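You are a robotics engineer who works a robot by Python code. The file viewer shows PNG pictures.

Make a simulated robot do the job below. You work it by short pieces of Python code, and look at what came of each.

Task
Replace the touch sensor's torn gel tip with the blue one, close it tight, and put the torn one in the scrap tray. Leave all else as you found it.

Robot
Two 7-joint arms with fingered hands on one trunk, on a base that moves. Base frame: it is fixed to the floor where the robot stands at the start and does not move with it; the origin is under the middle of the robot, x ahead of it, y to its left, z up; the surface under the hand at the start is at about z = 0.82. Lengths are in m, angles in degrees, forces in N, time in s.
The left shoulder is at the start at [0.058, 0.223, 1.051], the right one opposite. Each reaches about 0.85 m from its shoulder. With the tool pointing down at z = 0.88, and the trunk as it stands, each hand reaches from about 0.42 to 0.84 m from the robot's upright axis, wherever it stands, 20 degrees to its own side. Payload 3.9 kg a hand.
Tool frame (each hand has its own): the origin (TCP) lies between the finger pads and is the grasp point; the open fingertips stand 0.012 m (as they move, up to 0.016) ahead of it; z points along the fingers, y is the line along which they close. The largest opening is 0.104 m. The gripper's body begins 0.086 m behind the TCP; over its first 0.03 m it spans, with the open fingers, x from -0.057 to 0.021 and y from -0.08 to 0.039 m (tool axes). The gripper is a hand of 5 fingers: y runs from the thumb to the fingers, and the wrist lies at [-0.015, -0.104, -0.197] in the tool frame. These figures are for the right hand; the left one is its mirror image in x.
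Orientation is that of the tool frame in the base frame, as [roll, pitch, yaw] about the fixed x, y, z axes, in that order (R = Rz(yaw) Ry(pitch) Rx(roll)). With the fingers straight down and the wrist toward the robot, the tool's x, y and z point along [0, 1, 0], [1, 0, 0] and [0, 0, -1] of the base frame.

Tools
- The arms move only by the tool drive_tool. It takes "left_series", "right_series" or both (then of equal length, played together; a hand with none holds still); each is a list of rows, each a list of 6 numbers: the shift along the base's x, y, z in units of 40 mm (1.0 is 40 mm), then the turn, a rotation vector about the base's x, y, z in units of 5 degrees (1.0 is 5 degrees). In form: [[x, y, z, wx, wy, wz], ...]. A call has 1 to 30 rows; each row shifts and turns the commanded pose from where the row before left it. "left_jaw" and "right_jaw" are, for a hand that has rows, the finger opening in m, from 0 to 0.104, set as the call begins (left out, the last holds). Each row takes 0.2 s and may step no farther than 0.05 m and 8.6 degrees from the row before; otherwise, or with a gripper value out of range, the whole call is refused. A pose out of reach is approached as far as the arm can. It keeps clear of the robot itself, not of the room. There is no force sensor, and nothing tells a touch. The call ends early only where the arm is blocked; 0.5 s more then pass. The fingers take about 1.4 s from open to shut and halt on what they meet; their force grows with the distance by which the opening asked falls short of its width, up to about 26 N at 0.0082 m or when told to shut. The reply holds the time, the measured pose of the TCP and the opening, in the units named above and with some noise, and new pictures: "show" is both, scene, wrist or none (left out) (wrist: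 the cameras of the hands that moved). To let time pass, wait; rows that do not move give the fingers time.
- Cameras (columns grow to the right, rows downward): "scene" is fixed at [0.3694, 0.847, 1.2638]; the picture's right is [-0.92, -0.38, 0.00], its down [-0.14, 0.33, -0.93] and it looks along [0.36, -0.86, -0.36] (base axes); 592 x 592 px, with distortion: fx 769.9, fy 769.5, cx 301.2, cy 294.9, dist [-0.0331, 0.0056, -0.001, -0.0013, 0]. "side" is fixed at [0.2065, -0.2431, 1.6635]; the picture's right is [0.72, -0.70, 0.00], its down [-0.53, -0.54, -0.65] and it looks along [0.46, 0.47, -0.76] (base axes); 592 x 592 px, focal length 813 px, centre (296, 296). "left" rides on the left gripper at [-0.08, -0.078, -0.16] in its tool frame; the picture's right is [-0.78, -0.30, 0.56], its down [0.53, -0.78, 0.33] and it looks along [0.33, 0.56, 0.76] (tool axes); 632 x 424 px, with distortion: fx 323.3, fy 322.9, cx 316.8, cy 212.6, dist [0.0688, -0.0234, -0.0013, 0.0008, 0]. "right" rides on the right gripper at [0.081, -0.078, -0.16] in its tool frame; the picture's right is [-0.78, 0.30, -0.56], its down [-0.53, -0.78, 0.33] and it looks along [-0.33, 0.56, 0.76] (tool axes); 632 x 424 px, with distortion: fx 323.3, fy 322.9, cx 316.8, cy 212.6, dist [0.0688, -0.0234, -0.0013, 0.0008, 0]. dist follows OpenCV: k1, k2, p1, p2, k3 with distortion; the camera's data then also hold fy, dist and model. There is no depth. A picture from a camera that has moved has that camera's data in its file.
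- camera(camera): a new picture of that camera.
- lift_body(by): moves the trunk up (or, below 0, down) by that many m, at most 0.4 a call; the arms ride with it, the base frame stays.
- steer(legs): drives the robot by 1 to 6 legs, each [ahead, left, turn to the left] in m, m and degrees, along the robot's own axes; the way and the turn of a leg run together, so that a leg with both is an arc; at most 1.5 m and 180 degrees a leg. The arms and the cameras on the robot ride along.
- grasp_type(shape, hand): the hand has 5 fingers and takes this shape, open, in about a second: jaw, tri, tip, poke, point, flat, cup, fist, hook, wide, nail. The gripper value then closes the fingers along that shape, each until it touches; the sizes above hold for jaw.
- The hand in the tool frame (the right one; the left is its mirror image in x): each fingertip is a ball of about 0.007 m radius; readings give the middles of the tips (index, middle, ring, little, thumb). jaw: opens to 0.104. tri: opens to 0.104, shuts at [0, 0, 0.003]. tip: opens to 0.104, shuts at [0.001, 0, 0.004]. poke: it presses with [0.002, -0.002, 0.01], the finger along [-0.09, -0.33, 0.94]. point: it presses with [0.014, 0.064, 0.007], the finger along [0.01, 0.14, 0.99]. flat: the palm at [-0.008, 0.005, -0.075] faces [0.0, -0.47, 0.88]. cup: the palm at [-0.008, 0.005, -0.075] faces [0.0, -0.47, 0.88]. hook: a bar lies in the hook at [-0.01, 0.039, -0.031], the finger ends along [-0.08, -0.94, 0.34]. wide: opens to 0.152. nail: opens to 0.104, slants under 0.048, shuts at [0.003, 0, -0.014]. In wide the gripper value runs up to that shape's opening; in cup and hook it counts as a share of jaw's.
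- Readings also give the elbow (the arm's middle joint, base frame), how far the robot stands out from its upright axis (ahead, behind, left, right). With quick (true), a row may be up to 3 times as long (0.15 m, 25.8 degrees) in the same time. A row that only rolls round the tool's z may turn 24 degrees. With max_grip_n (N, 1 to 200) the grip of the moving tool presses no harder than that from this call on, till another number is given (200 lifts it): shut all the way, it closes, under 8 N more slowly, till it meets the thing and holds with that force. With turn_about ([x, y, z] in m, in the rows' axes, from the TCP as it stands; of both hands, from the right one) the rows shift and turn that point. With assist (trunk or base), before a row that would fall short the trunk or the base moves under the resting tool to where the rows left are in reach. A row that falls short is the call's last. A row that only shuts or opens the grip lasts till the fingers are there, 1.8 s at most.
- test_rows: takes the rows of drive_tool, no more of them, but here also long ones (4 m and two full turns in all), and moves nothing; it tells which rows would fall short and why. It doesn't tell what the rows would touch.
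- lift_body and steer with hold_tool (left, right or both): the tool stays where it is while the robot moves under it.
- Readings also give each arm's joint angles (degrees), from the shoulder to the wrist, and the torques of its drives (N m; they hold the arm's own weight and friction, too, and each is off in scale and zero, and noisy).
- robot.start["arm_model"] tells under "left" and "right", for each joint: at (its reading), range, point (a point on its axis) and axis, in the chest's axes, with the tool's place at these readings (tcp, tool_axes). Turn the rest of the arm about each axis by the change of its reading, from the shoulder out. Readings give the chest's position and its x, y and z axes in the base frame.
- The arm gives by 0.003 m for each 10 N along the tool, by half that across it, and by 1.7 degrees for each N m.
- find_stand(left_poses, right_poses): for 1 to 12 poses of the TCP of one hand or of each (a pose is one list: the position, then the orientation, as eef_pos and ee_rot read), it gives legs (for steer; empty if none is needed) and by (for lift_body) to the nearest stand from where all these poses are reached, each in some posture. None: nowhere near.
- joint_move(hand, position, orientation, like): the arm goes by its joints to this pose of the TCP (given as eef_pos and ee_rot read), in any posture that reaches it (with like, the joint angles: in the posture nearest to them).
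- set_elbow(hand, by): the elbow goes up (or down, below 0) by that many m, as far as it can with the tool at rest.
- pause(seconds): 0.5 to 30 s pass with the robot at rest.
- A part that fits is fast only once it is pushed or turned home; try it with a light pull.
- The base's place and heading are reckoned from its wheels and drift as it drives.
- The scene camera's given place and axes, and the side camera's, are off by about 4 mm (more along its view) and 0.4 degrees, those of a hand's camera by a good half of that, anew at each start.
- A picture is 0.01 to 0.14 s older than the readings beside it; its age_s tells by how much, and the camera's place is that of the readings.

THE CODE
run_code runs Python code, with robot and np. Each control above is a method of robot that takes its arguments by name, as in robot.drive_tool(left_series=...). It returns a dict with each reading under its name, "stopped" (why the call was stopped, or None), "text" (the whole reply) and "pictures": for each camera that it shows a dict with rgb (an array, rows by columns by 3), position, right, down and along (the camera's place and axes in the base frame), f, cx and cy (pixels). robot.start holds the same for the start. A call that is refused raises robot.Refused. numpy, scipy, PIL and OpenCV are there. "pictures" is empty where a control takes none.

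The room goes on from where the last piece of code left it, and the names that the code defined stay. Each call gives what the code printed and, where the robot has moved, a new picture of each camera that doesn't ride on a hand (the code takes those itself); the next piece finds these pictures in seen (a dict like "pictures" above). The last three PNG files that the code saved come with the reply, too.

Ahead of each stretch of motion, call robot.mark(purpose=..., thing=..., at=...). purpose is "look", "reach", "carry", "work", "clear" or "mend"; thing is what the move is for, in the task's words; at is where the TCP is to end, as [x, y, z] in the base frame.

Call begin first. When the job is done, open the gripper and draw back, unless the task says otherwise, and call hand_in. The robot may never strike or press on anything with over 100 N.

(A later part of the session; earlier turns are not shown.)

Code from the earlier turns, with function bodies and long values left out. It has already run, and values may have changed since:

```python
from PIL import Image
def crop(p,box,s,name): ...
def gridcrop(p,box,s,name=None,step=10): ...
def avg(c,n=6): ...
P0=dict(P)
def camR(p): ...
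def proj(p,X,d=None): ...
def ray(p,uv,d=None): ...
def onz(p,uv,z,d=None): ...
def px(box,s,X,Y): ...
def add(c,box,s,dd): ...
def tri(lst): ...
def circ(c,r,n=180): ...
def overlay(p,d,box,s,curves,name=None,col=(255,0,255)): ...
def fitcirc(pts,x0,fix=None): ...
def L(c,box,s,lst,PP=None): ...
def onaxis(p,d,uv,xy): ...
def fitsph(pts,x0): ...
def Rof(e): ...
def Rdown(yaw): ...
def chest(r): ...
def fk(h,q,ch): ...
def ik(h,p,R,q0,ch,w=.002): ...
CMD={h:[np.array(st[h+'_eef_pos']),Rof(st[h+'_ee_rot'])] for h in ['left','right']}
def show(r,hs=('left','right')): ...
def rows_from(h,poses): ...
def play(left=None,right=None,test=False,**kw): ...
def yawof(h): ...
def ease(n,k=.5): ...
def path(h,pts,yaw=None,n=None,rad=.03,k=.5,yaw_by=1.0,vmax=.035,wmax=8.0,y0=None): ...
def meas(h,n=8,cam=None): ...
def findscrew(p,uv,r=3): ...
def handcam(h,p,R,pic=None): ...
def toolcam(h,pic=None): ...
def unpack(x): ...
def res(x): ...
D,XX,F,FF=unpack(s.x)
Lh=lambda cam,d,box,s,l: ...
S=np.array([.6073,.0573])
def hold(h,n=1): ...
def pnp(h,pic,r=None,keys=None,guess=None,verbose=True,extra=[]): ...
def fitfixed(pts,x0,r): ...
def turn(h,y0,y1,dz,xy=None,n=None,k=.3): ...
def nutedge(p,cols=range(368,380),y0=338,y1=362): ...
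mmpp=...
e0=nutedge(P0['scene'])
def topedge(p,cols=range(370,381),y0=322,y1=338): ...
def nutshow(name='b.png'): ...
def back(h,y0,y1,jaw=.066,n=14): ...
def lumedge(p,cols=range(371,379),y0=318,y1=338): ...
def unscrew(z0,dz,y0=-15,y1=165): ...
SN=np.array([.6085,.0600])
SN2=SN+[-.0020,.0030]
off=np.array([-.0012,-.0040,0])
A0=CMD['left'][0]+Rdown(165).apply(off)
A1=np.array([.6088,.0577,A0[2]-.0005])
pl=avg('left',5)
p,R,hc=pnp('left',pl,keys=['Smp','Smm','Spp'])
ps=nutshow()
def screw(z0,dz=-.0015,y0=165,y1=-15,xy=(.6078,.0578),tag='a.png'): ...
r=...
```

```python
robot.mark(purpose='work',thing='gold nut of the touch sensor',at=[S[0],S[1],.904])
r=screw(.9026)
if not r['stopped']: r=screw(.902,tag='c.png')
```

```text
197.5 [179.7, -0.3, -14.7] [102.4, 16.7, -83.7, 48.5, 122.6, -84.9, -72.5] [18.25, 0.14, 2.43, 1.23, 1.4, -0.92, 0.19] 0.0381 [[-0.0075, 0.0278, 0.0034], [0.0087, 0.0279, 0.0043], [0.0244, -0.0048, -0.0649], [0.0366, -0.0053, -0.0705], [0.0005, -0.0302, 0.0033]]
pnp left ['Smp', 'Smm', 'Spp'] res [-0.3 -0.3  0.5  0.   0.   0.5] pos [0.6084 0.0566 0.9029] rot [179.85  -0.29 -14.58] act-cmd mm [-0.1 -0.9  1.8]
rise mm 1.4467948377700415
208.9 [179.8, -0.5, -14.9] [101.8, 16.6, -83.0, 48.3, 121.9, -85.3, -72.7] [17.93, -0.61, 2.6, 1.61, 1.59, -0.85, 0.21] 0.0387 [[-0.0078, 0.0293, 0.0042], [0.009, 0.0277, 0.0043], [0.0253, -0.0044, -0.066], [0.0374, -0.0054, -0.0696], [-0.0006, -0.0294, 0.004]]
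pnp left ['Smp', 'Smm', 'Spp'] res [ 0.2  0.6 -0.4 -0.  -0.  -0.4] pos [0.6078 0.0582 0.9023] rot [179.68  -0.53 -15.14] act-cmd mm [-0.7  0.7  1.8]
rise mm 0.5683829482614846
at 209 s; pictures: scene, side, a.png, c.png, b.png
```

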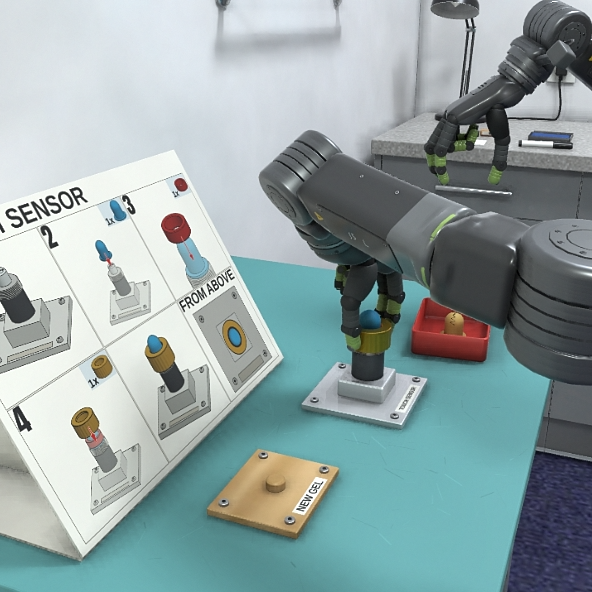

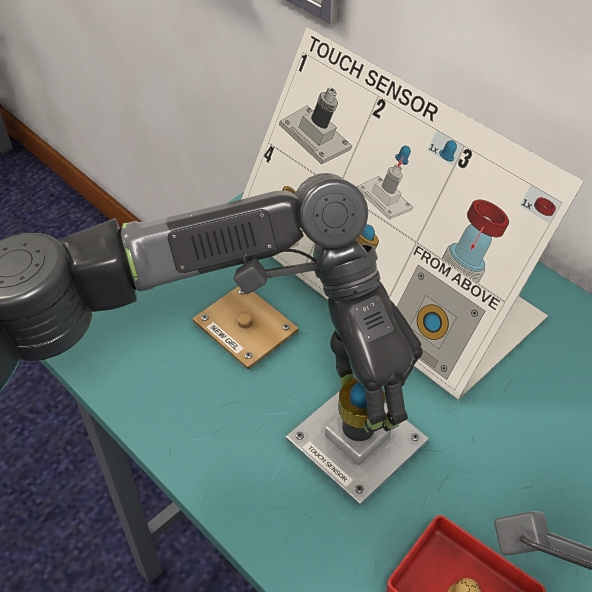

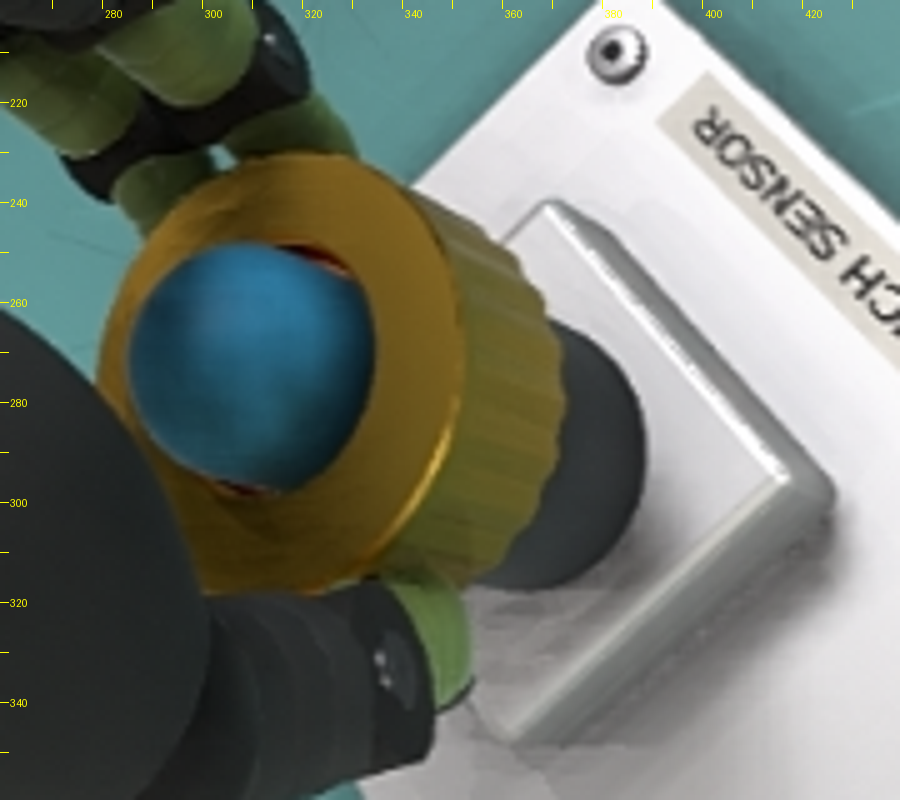

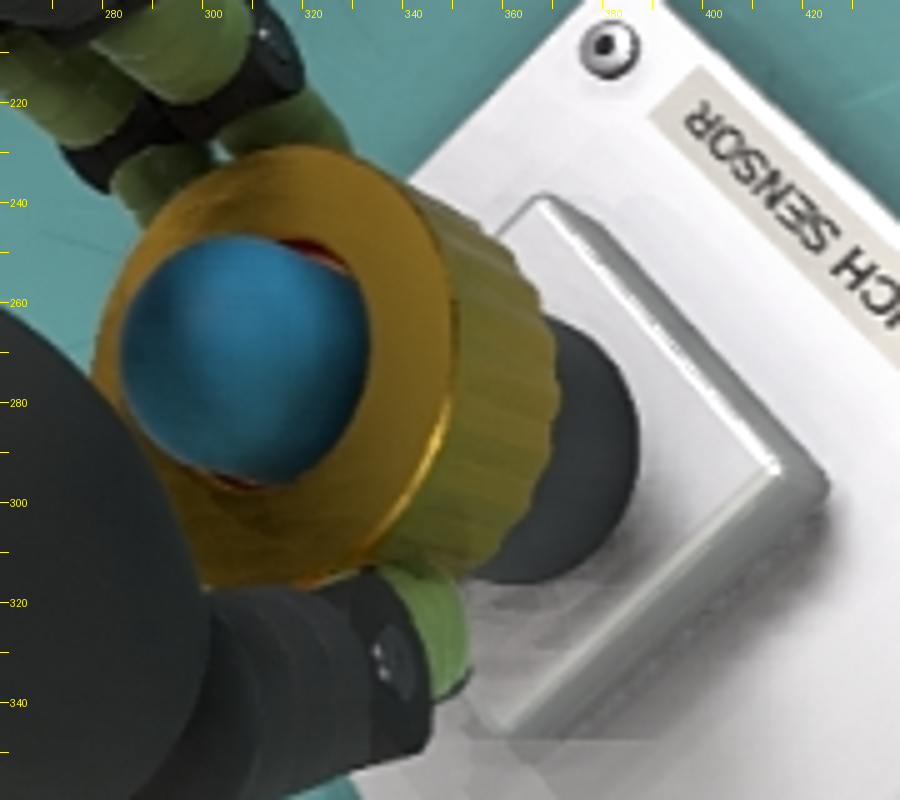

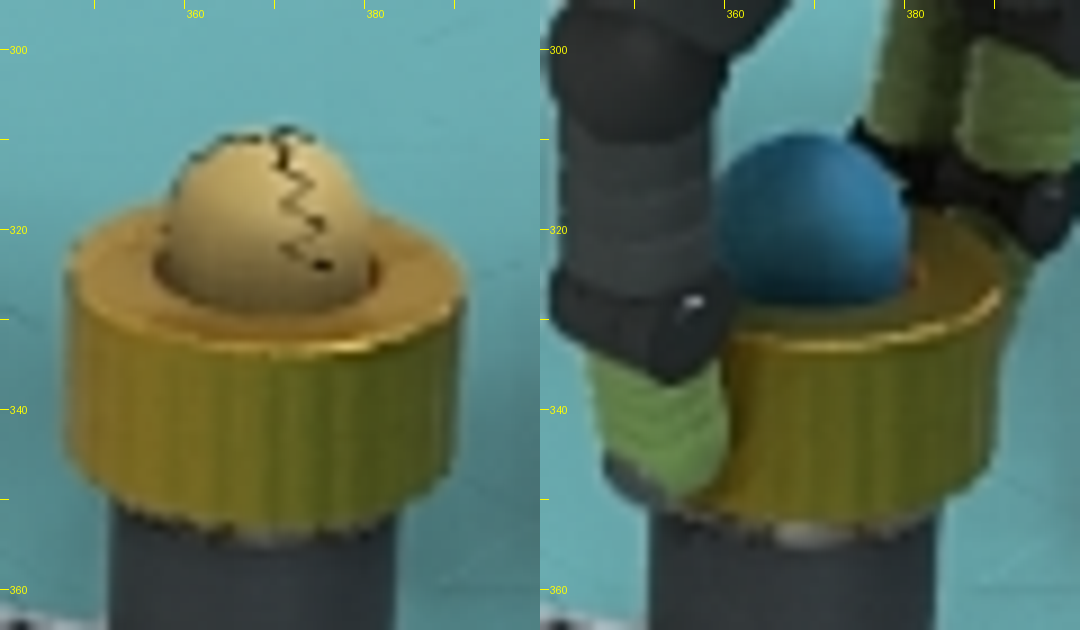

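```python
from scipy.ndimage import map_coordinates, gaussian_filter1d
def knurl(hc,ztop=.9112,name=None,half=50):
    c=hc['position']; a0=np.degrees(np.arctan2(c[1]-S[1],c[0]-S[0])); an=np.arange(a0-half,a0+half,.25)
    zs=np.linspace(ztop-.004,ztop-.022,30); g=hc['rgb'].astype(float)@[.299,.587,.114]
    X=np.array([[S[0]+.025*np.cos(np.radians(a)),S[1]+.025*np.sin(np.radians(a)),z] for z in zs for a in an])
    uv=proj(hc,X,D['left']); I=map_coordinates(g,[uv[:,1],uv[:,0]],order=1).reshape(len(zs),-1)
    v=I.mean(0); v=v-gaussian_filter1d(v,30); return an,v,I
pl=avg('left',6); p,R,hc=pnp('left',pl,keys=['Smp','Smm','Spp'])
an,v,I=knurl(hc,.9118)
w=np.hanning(len(an))
for n in range(14,42,2): 
    z=np.sum(w*v*np.exp(1j*n*np.radians(an)))/w.sum(); print(n,round(abs(z),2),round(np.degrees(np.angle(z))/n,1),end=' | ')
Image.fromarray(np.clip((I-I.mean())*5+128,0,255).astype(np.uint8)).resize((1200,240)).save('a.png')
```

```text
pnp left ['Smp', 'Smm', 'Spp'] res [ 0.2  0.6 -0.4 -0.  -0.  -0.4] pos [0.6078 0.0582 0.9023] rot [179.68  -0.53 -15.14] act-cmd mm [-0.7  0.7  1.8]
14 0.15 2.0 | 16 0.19 -5.7 | 18 0.46 7.9 | 20 0.87 0.6 | 22 1.17 -5.1 | 24 1.14 5.3 | 26 0.85 0.2 | 28 0.5 -4.2 | 30 0.21 4.1 | 32 0.12 2.6 | 34 0.28 -0.3 | 36 0.29 -3.7 | 38 0.09 3.0 | 40 0.12 3.7 |
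at 209 s; pictures: a.png
```

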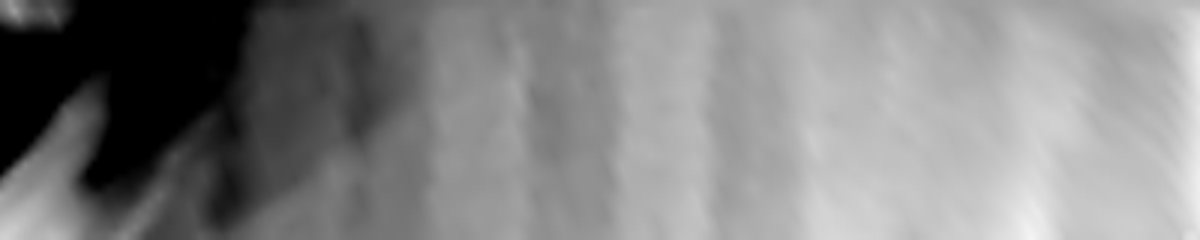

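```python
LOG=[]
def tau_z(r):
    q=r['left_joint angles']; a=fk('left',q,chest(r)); return a
def logit(r):
    pl=avg('left',4); p,R,hc=pnp('left',pl,keys=['Smp','Smm','Spp','Spm'],verbose=False)
    an,v,I=knurl(hc,.9114); LOG.append((yawof('left'),r,I,pl,hc))
    print('cmd %.1f'%yawof('left'),'rot',r['left_ee_rot'],'pnp yaw %.2f'%R.as_euler('xyz',degrees=True)[2],'z %.4f'%p[2],'tau',r['left_joint torques'],'tips',[r['left_fingertips'][i] for i in (0,1,4)],'rise %.2f'%np.median((e0-nutedge(avg('scene',3)))*mmpp))
def strips(name='a.png',last=6):
    ims=[np.array(gridcrop(l[3],(330,235,385,330),6)) for l in LOG[-last:]]
    Image.fromarray(np.hstack(ims)).save(name)
    ims=[]
    for l in LOG[-last:]:
        I=l[2]; I=I-gaussian_filter1d(I,40,axis=1); ims.append(np.array(Image.fromarray(np.clip(I*14+128,0,255).astype(np.uint8)).resize((1200,110))));ims.append(np.zeros((6,1200),np.uint8))
    Image.fromarray(np.vstack(ims)).save('c.png')
robot.mark(purpose='work',thing='gold nut of the touch sensor',at=[S[0],S[1],.903])
p=np.array([.6078,.0578,.9012])
r=play(left=hold('left')+[(p,CMD['left'][1])]+[(p,Rdown(-15+180*u)) for u in ease(14,.6)],left_jaw=.066)
r=play(left=hold('left'),left_jaw=0.); logit(r)
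r=play(left=turn('left',165,55,-.0005,xy=(.6083,.0576))); logit(r)
strips()
```

```text
cmd 165.0 rot [179.9, -0.1, 165.1] pnp yaw 164.98 z 0.9014 tau [18.45, 1.62, 2.01, -2.38, -0.32, -0.12, 0.09] tips [[-0.0095, 0.0301, 0.0049], [0.0093, 0.0265, 0.0041], [0.0003, -0.031, 0.003]] rise 0.51
cmd 55.0 rot [179.7, -0.2, 55.1] pnp yaw 55.10 z 0.9010 tau [17.26, -1.9, 6.69, 2.2, 1.77, 0.98, 0.16] tips [[-0.0094, 0.0306, 0.0041], [0.0105, 0.028, 0.0038], [0.0009, -0.0296, 0.004]] rise -0.02
at 219 s; pictures: scene, side, a.png, c.png
```

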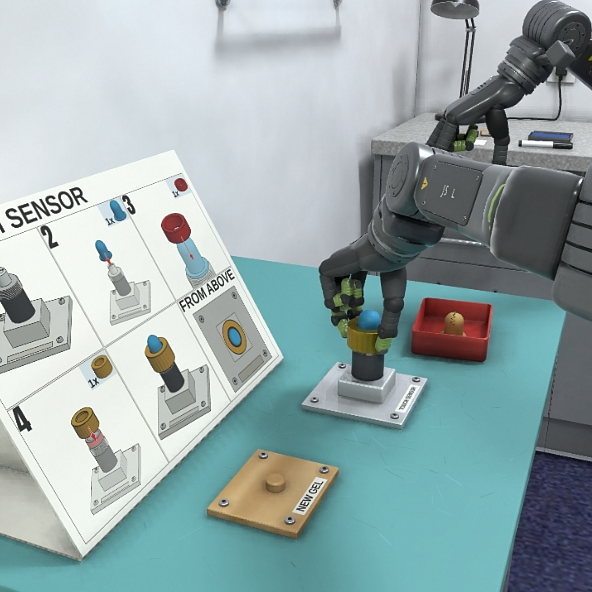

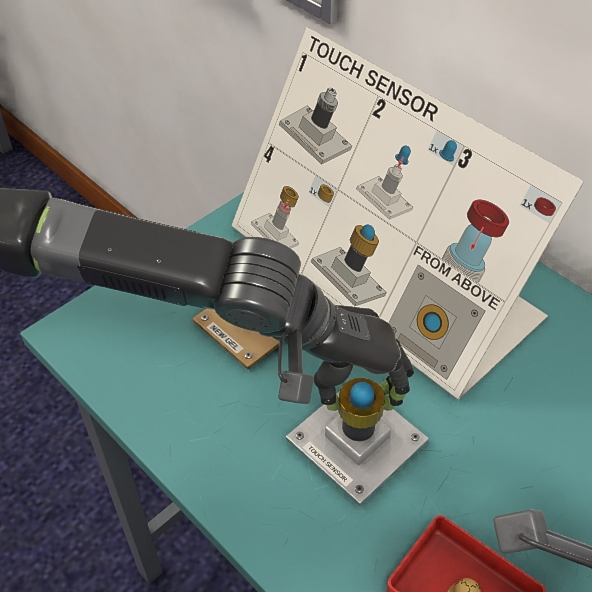

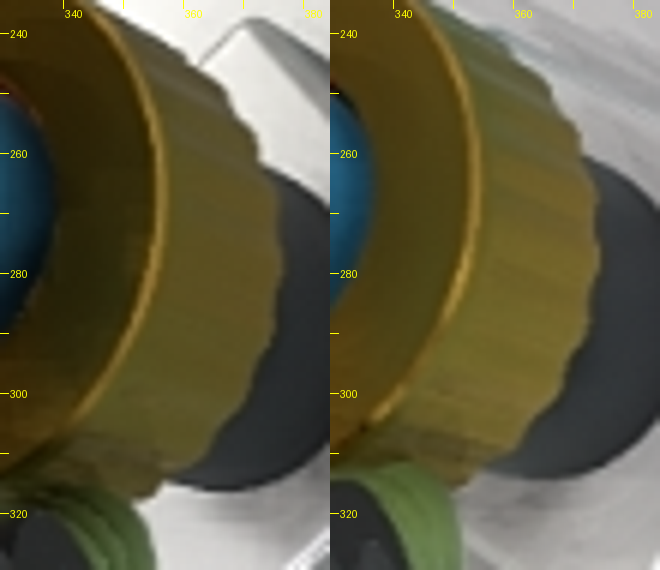

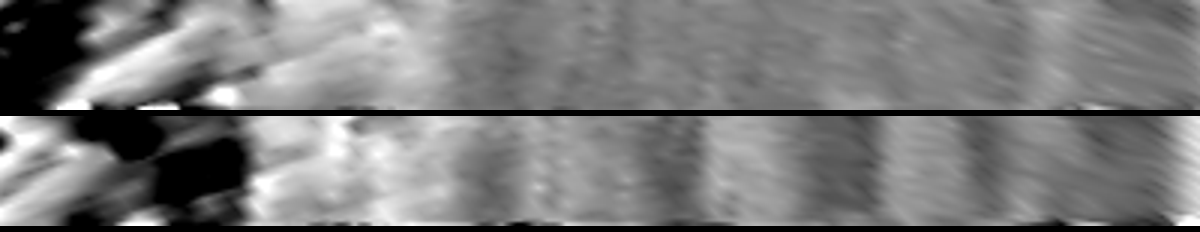

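```python
robot.mark(purpose='work',thing='gold nut of the touch sensor',at=[S[0],S[1],.902])
for y in (32.5,10):
    r=play(left=turn('left',yawof('left'),y,-.0001,n=4)); logit(r)
    if r['stopped'] or r['left_ee_rot'][2]-y>.9: break
strips(last=4)
```

```text
cmd 32.5 rot [179.3, -0.6, 32.8] pnp yaw 32.56 z 0.9026 tau [17.63, -2.37, 6.01, 3.49, 2.68, -0.48, 0.31] tips [[-0.0082, 0.0304, 0.0041], [0.0094, 0.0271, 0.0034], [0.0019, -0.0291, 0.0033]] rise 18.80
cmd 10.0 rot [179.3, -0.5, 10.4] pnp yaw 10.40 z 0.9013 tau [17.57, -0.68, 4.54, 3.29, 2.69, -1.95, 0.41] tips [[-0.0072, 0.0288, 0.0038], [0.0094, 0.0271, 0.0034], [0.0011, -0.0292, 0.0031]] rise 0.00
at 221 s; pictures: scene, side, a.png, c.png
```

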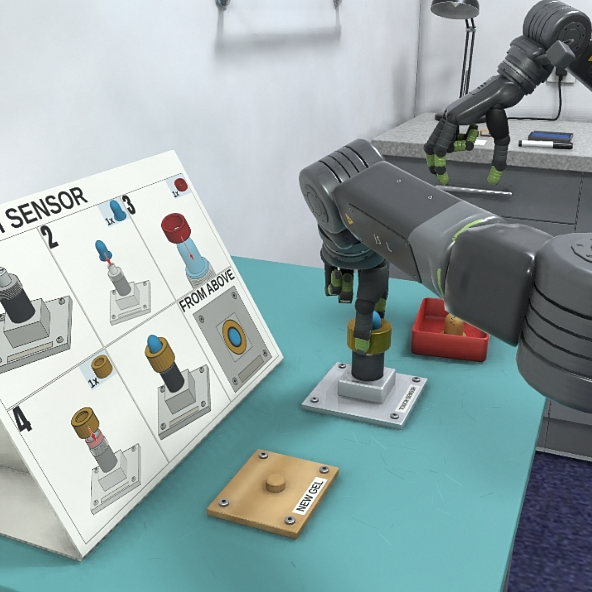

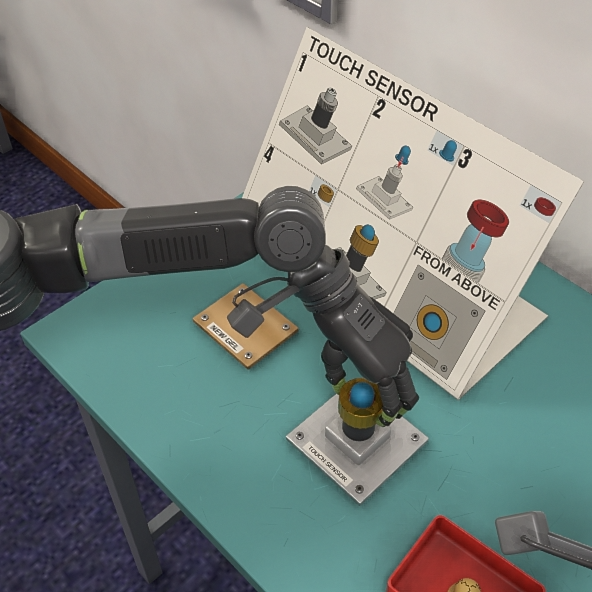

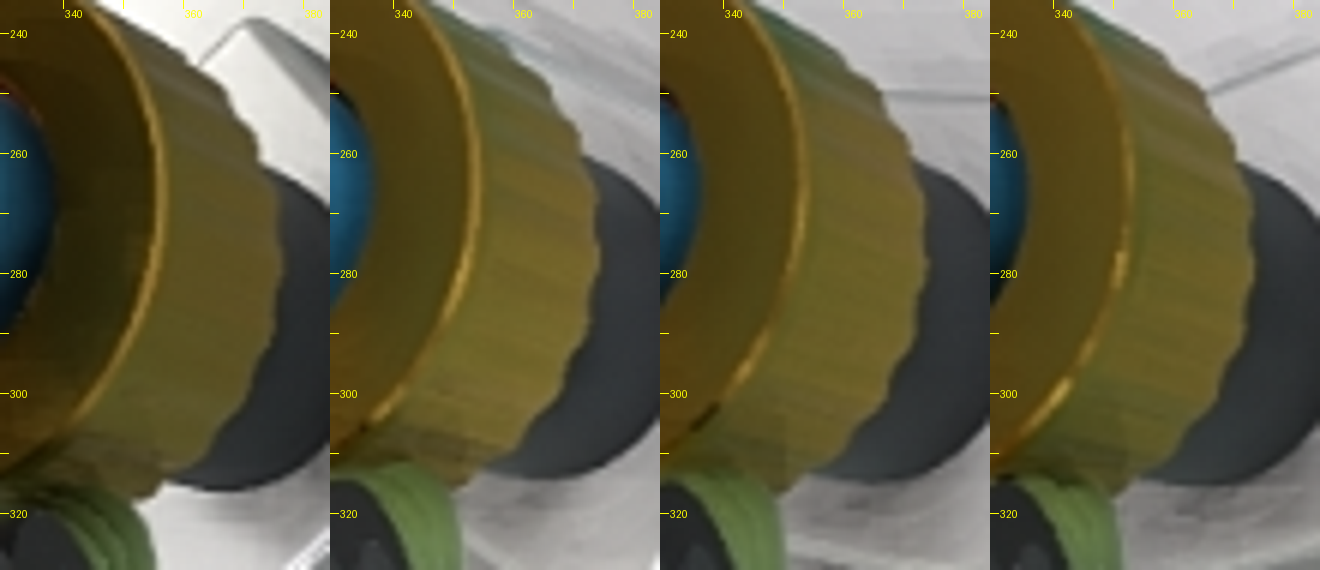

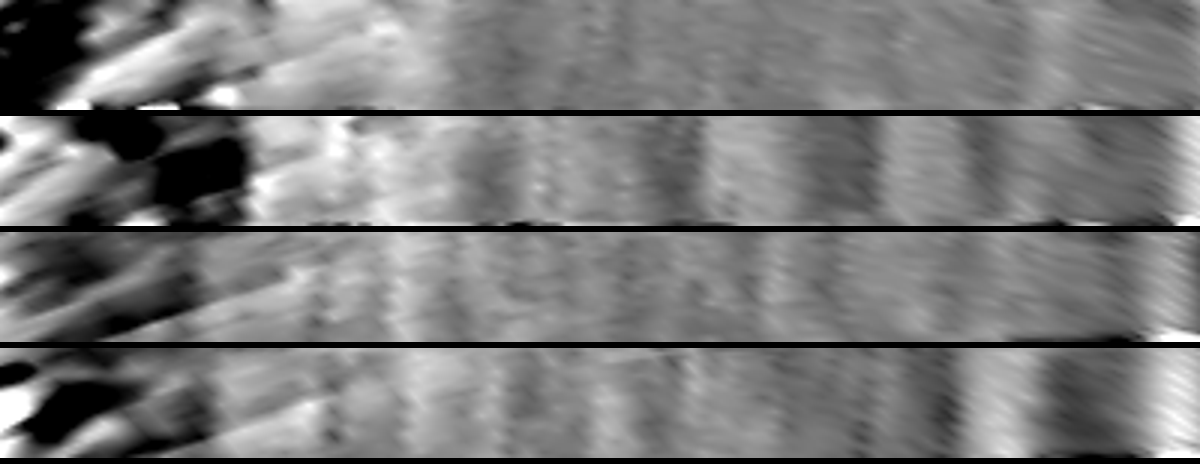

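```python
robot.mark(purpose='work',thing='gold nut of the touch sensor',at=[S[0],S[1],.902])
r=play(left=turn('left',10,-13,-.0001,n=4)); logit(r)
strips(last=4); ps=nutshow()
```

```text
cmd -13.0 rot [179.8, -0.8, -12.6] pnp yaw -12.87 z 0.9020 tau [18.84, 0.92, 3.01, 2.3, 2.07, -2.68, 0.5] tips [[-0.0083, 0.0284, 0.0037], [0.0094, 0.0271, 0.0034], [0.001, -0.0303, 0.0029]] rise 0.01
at 222 s; pictures: scene, side, a.png, c.png, b.png
```

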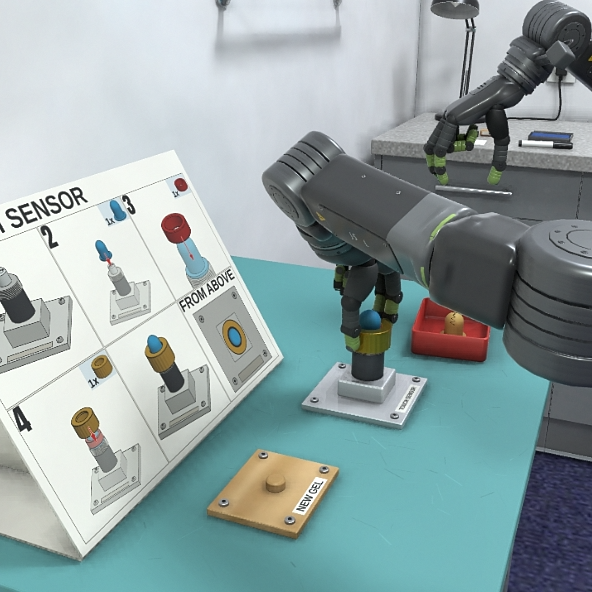

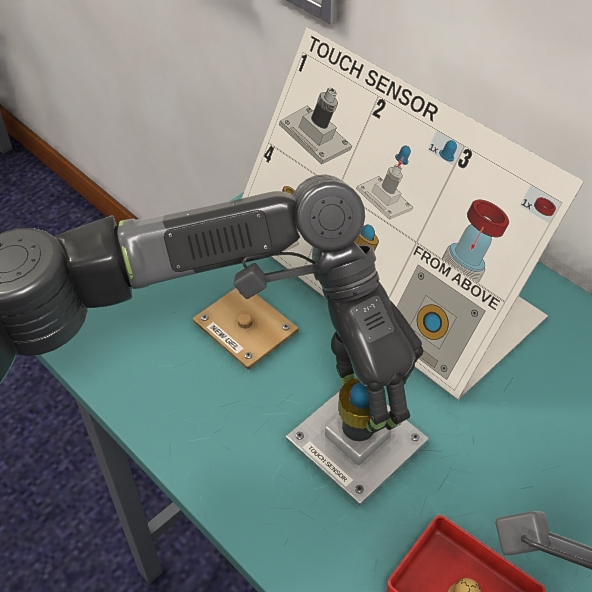

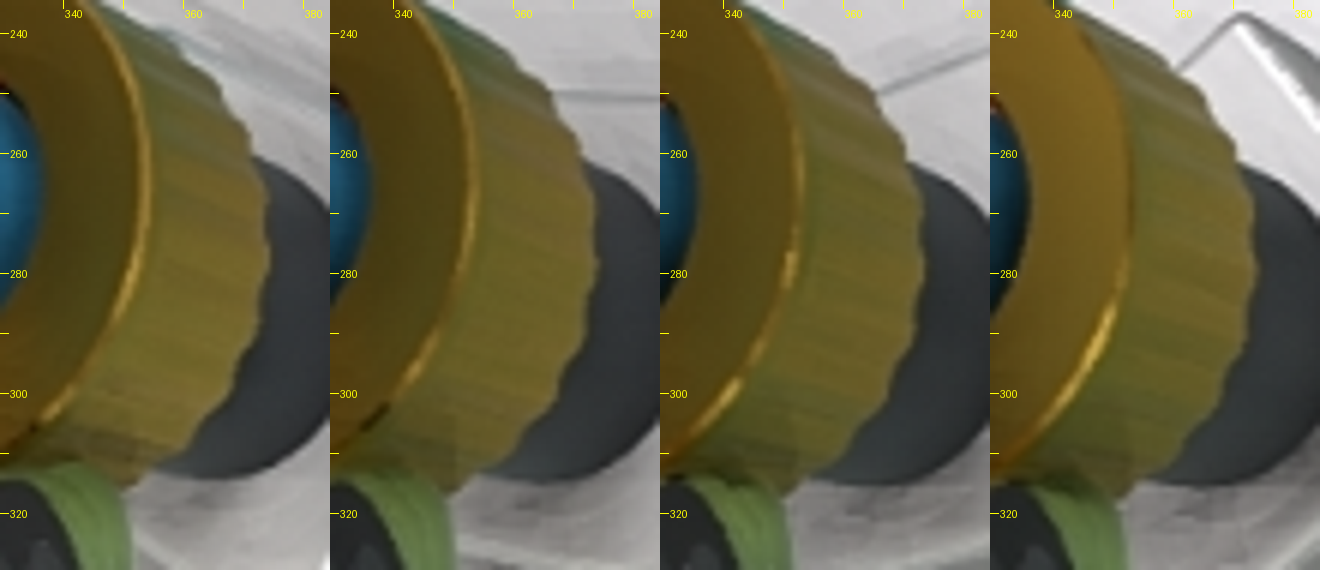

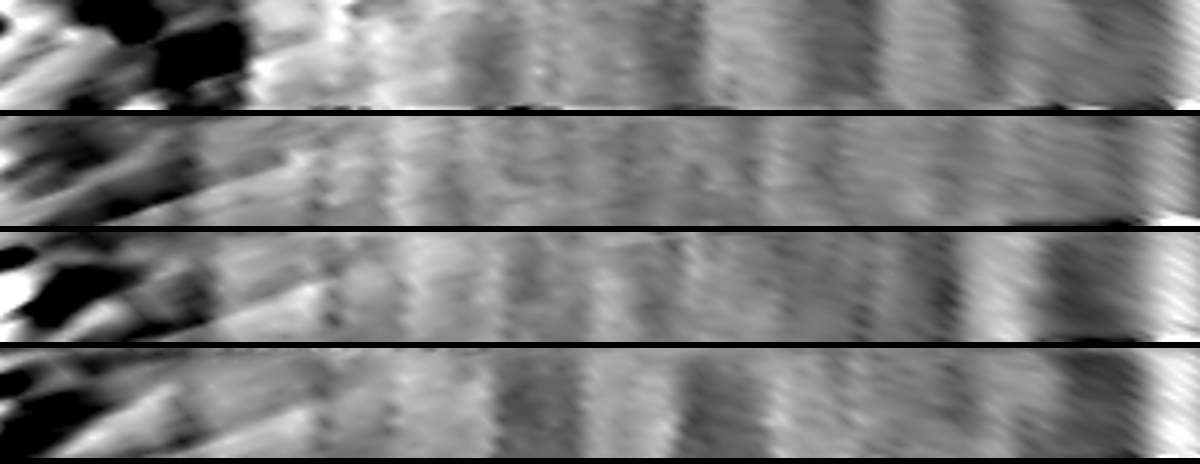

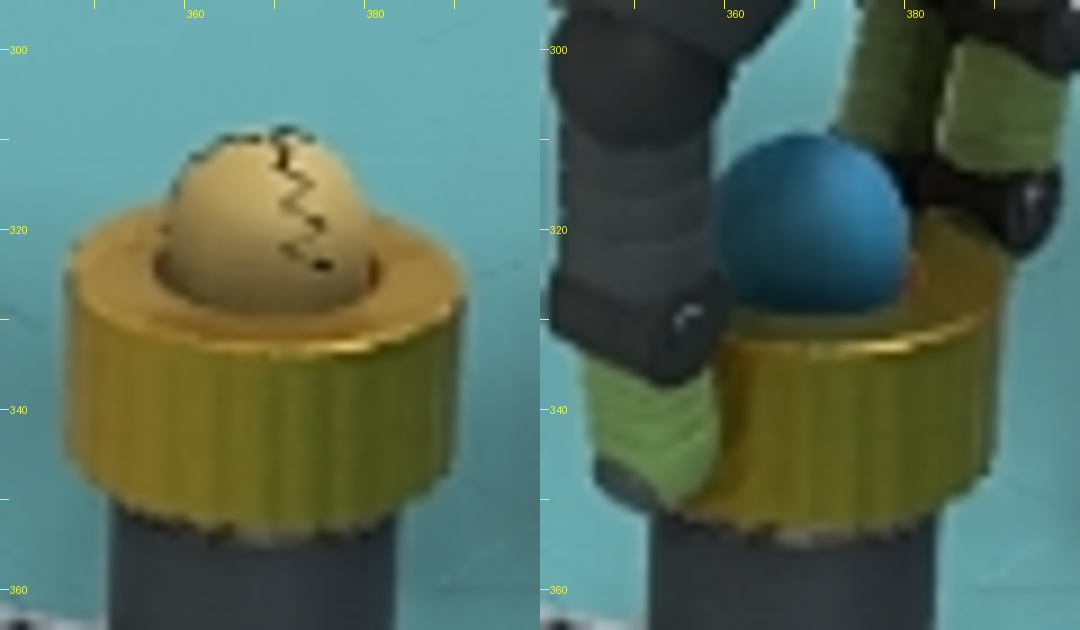

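```python
def wrench(r,tau0):
    p,T,pts,axs=fk('left',r['left_joint angles'],chest(r))
    J=np.array([np.r_[np.cross(a,p-o),a] for a,o in zip(axs,pts)])
    sg=np.array([1,1,.6,.6,.2,.2,.06]); d=np.array(r['left_joint torques'])-tau0
    A=np.vstack([J/sg[:,None],np.diag([1/20]*3+[1/.3,1/.3,1/1.])]); w=np.linalg.lstsq(A,np.r_[d/sg,np.zeros(6)],rcond=None)[0]
    return w,J
w,J=wrench(LOG[-1][1],np.array([20.05,.42,2.91,.5,1.0,.38,.05])); print(w); print(J)
def lumprof(p): 
    g=p['rgb'].astype(float)@[.299,.587,.114]; return np.round(g[328:359,372:380].mean(1)).astype(int)
print(lumprof(P0['scene'])); print(lumprof(ps))
```

```text
[-13.157    5.166    2.7548  -0.0569   0.0492  -0.0815]
[[ 0.1477 -0.0013  0.5456 -0.0002 -1.     -0.0024]
 [ 0.1645  0.5389  0.0082 -0.042  -0.0024  0.9991]
 [ 0.039  -0.1629  0.3246 -0.9502 -0.3088 -0.0408]
 [-0.2291 -0.2145  0.0036  0.0736 -0.0954 -0.9927]
 [-0.1181 -0.1604  0.1017 -0.8332  0.5411 -0.1138]
 [ 0.1855 -0.1187  0.0274 -0.503  -0.6562  0.5625]
 [-0.0372 -0.0039  0.0085  0.1206  0.5912  0.7974]]
[ 75  86 100  99  95 155  90  77  80  81  81  80  80  80  80  79  80  81  80  80  81  80  80  80  82  77  54  45  46  47  49]
[ 38  46  66  65  65 147  86  76  78  79  79  78  79  79  79  79  80  80  80  80  81  81  80  81  83  79  60  46  46  48  49]
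at 222 s; pictures: none, as the robot has not moved
```

```python
robot.mark(purpose='work',thing='gold nut of the touch sensor',at=[S[0],S[1],.902])
p=np.array([.6088,.0581,.9006])
r=play(left=hold('left')+[(p,CMD['left'][1])]+[(p,Rdown(-13+123*u)) for u in ease(10,.6)],left_jaw=.066); FREE=r; print(r['left_joint torques'])
r=play(left=hold('left'),left_jaw=0.); logit(r)
for y in (87.5,65):
    r=play(left=turn('left',yawof('left'),y,-.0001,n=4)); logit(r)
    if r['stopped'] or r['left_ee_rot'][2]-y>.8: break
strips(last=3)
```

```text
[16.91, 0.86, 3.84, -2.7, -0.35, 0.07, 0.08]
cmd 110.0 rot [-180.0, -0.1, 110.1] pnp yaw 110.38 z 0.9016 tau [17.28, 0.75, 3.71, -2.66, -0.5, 0.15, 0.02] tips [[-0.0086, 0.0321, 0.0039], [0.0087, 0.0308, 0.0034], [0.0, -0.0275, 0.0026]] rise 0.09
cmd 87.5 rot [-179.9, 0.1, 87.9] pnp yaw 87.63 z 0.9014 tau [17.76, 0.14, 5.28, -1.67, -0.41, 0.88, 0.11] tips [[-0.0086, 0.0321, 0.0039], [0.0094, 0.0302, 0.0032], [-0.0014, -0.027, 0.0036]] rise -0.11
cmd 65.0 rot [-179.9, -0.2, 65.4] pnp yaw 65.36 z 0.9012 tau [17.82, -1.6, 6.85, -0.45, 0.46, 1.81, 0.01] tips [[-0.0086, 0.0321, 0.0039], [0.0094, 0.0302, 0.0032], [-0.002, -0.0278, 0.0032]] rise -0.21
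at 230 s; pictures: scene, side, a.png, c.png
```

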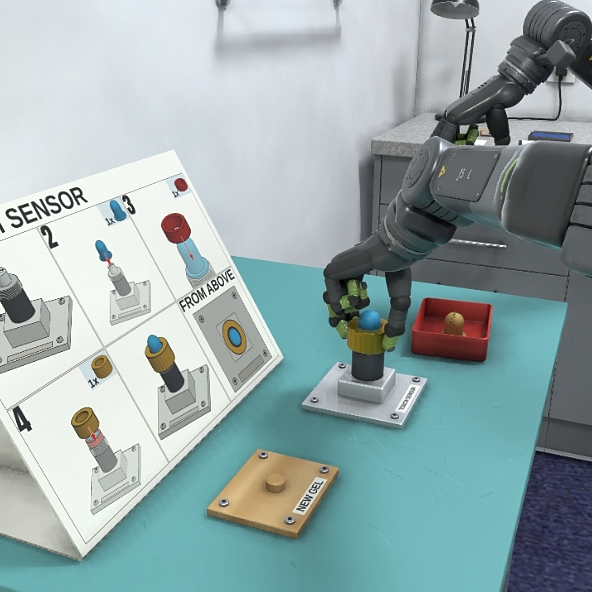

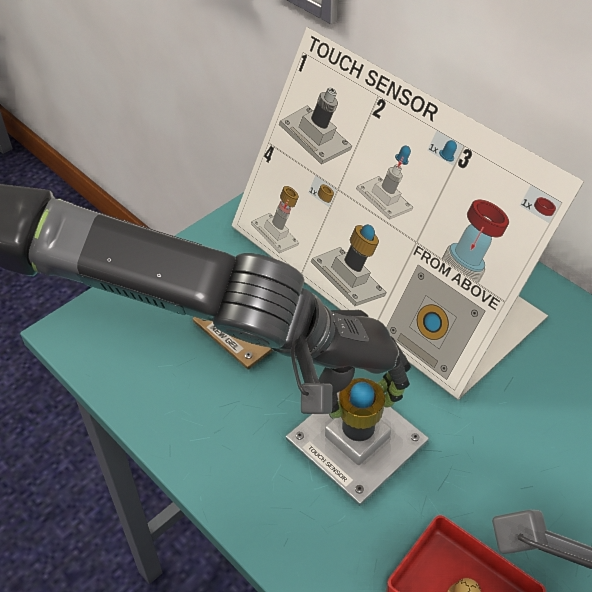

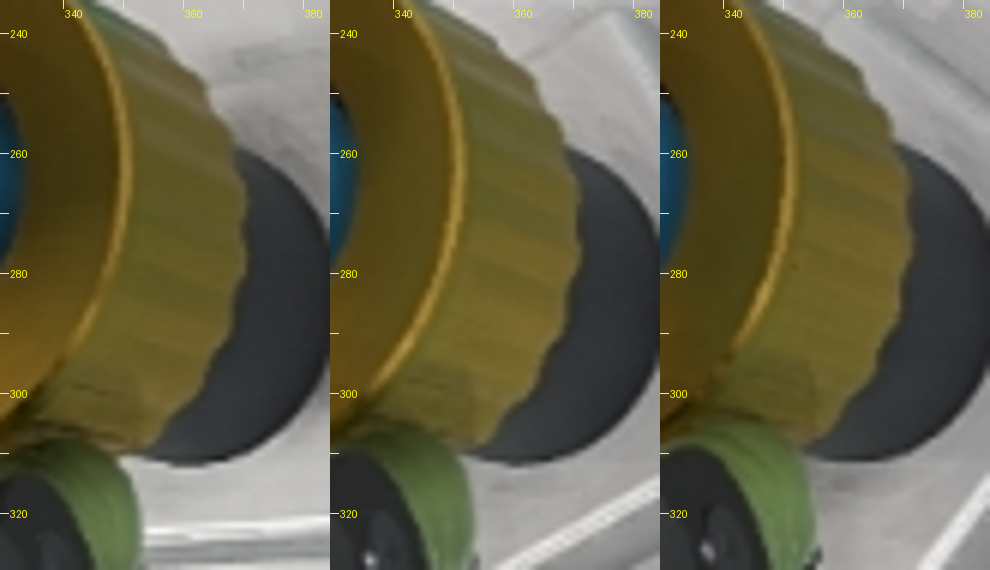

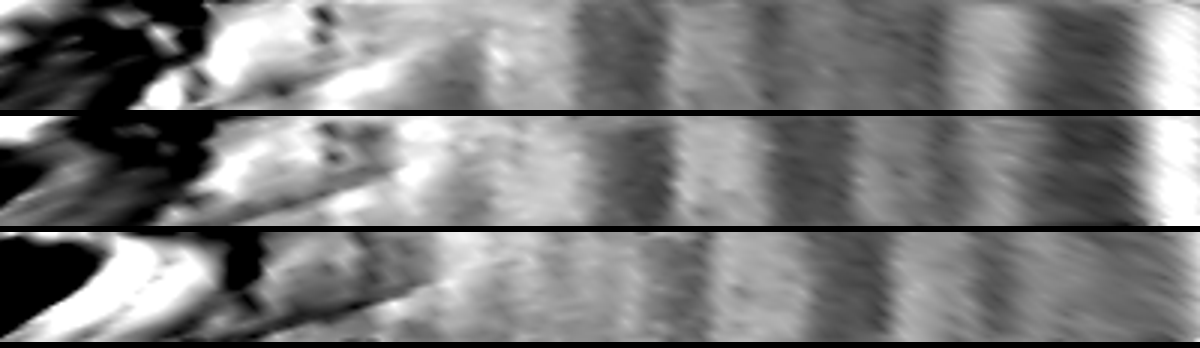

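```python
robot.mark(purpose='work',thing='gold nut of the touch sensor',at=[S[0],S[1],.902])
r=play(left=turn('left',65,55,0,n=3)); logit(r)
strips(last=4)
for l in LOG[-4:]: print(l[0],wrench(l[1],np.array([17.,0.,4.3,-2.,-.25,.6,.05]))[0])
```

```text
cmd 55.0 rot [179.9, -0.2, 55.8] pnp yaw 55.80 z 0.9005 tau [17.67, -2.04, 6.83, 0.53, 0.75, 1.62, -0.09] tips [[-0.0081, 0.032, 0.0039], [0.0103, 0.0306, 0.0039], [-0.002, -0.0278, 0.0032]] rise -0.27
109.99999999999999 [0.6226 1.9306 0.4061 0.0359 0.0096 0.0388]
87.5 [-0.3235 -0.8545  1.6605 -0.0224 -0.0889  0.0024]
65.0 [-2.3753 -3.9882  2.9324 -0.1531  0.0608 -0.3972]
55.00000000000001 [-4.1853 -3.9675  3.1394 -0.1328  0.0073 -0.5245]
at 231 s; pictures: scene, side, a.png, c.png
```

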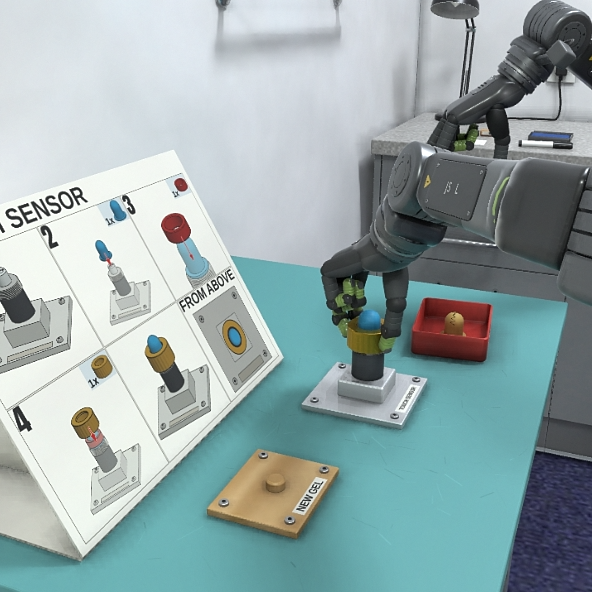

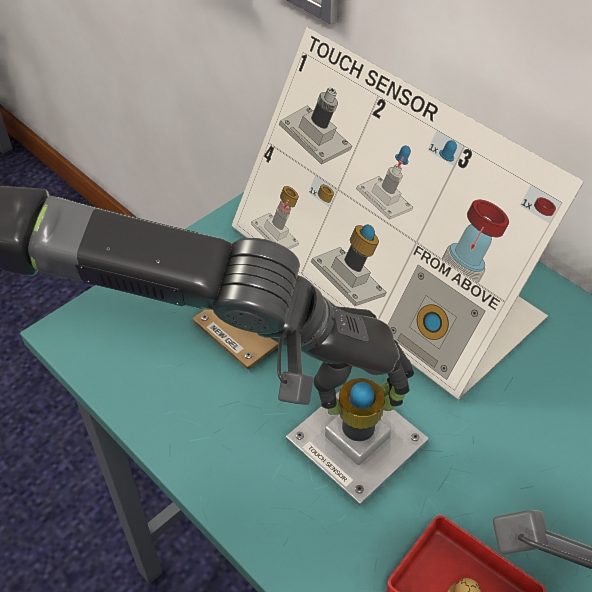

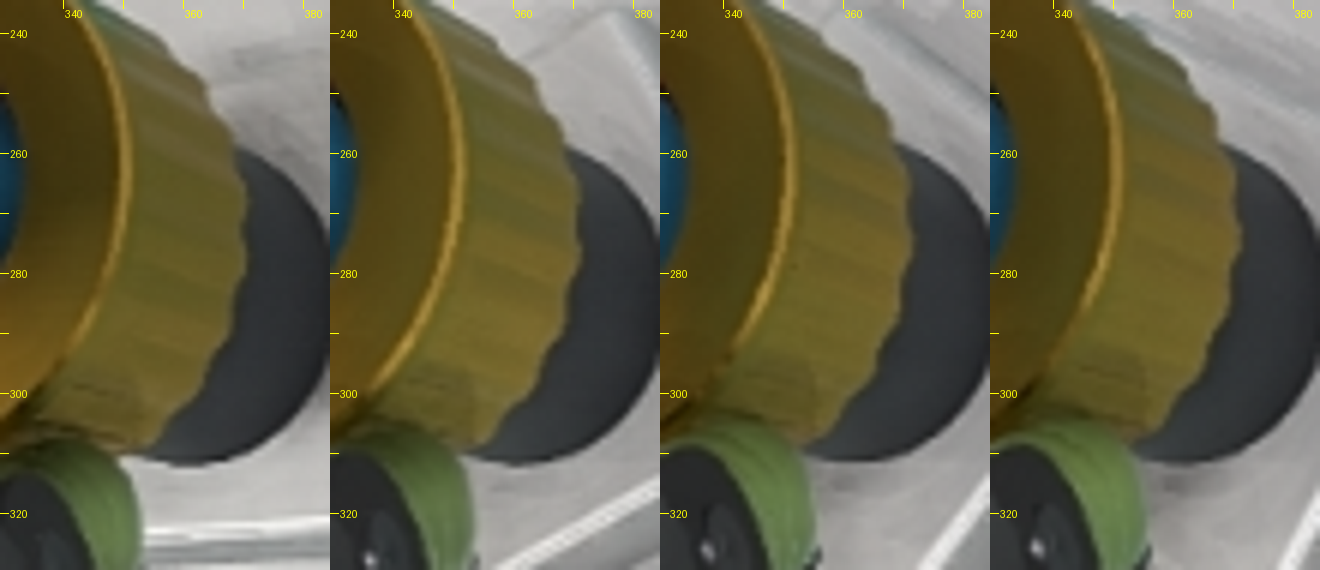

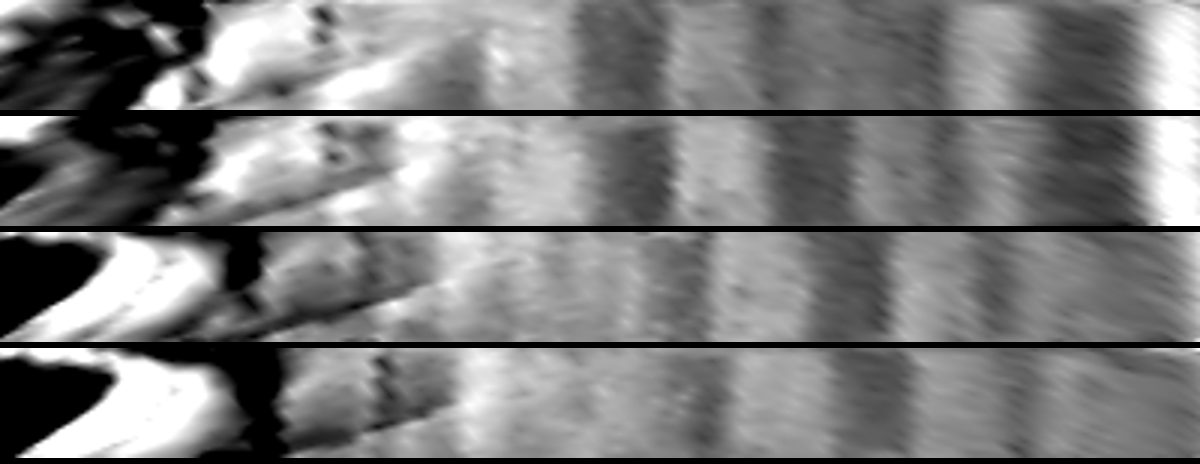

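```python
robot.mark(purpose='work',thing='gold nut of the touch sensor',at=[S[0],S[1],.902])
PDa=avg('side',5)
r=play(left=turn('left',55,45,0,n=3)); logit(r)
strips(last=4)
for l in LOG[-3:]: print(l[0],wrench(l[1],np.array([17.,0.,4.3,-2.,-.25,.6,.05]))[0])
PDb=avg('side',5)
A=gridcrop(PDa,(330,370,395,435),9);B=gridcrop(PDb,(330,370,395,435),9); Image.fromarray(np.hstack([np.array(A),np.array(B)])).save('b.png')
```

```text
cmd 45.0 rot [179.7, -0.3, 45.9] pnp yaw 45.78 z 0.9004 tau [18.42, -2.14, 6.85, 0.91, 1.05, 1.47, -0.1] tips [[-0.0081, 0.032, 0.0039], [0.0103, 0.0306, 0.0039], [-0.002, -0.0278, 0.0032]] rise -0.28
65.0 [-2.3753 -3.9882  2.9324 -0.1531  0.0608 -0.3972]
55.00000000000001 [-4.1853 -3.9675  3.1394 -0.1328  0.0073 -0.5245]
45.00000000000001 [-4.9929 -3.9174  4.0825 -0.1756 -0.0065 -0.589 ]
at 233 s; pictures: scene, side, a.png, c.png, b.png
```

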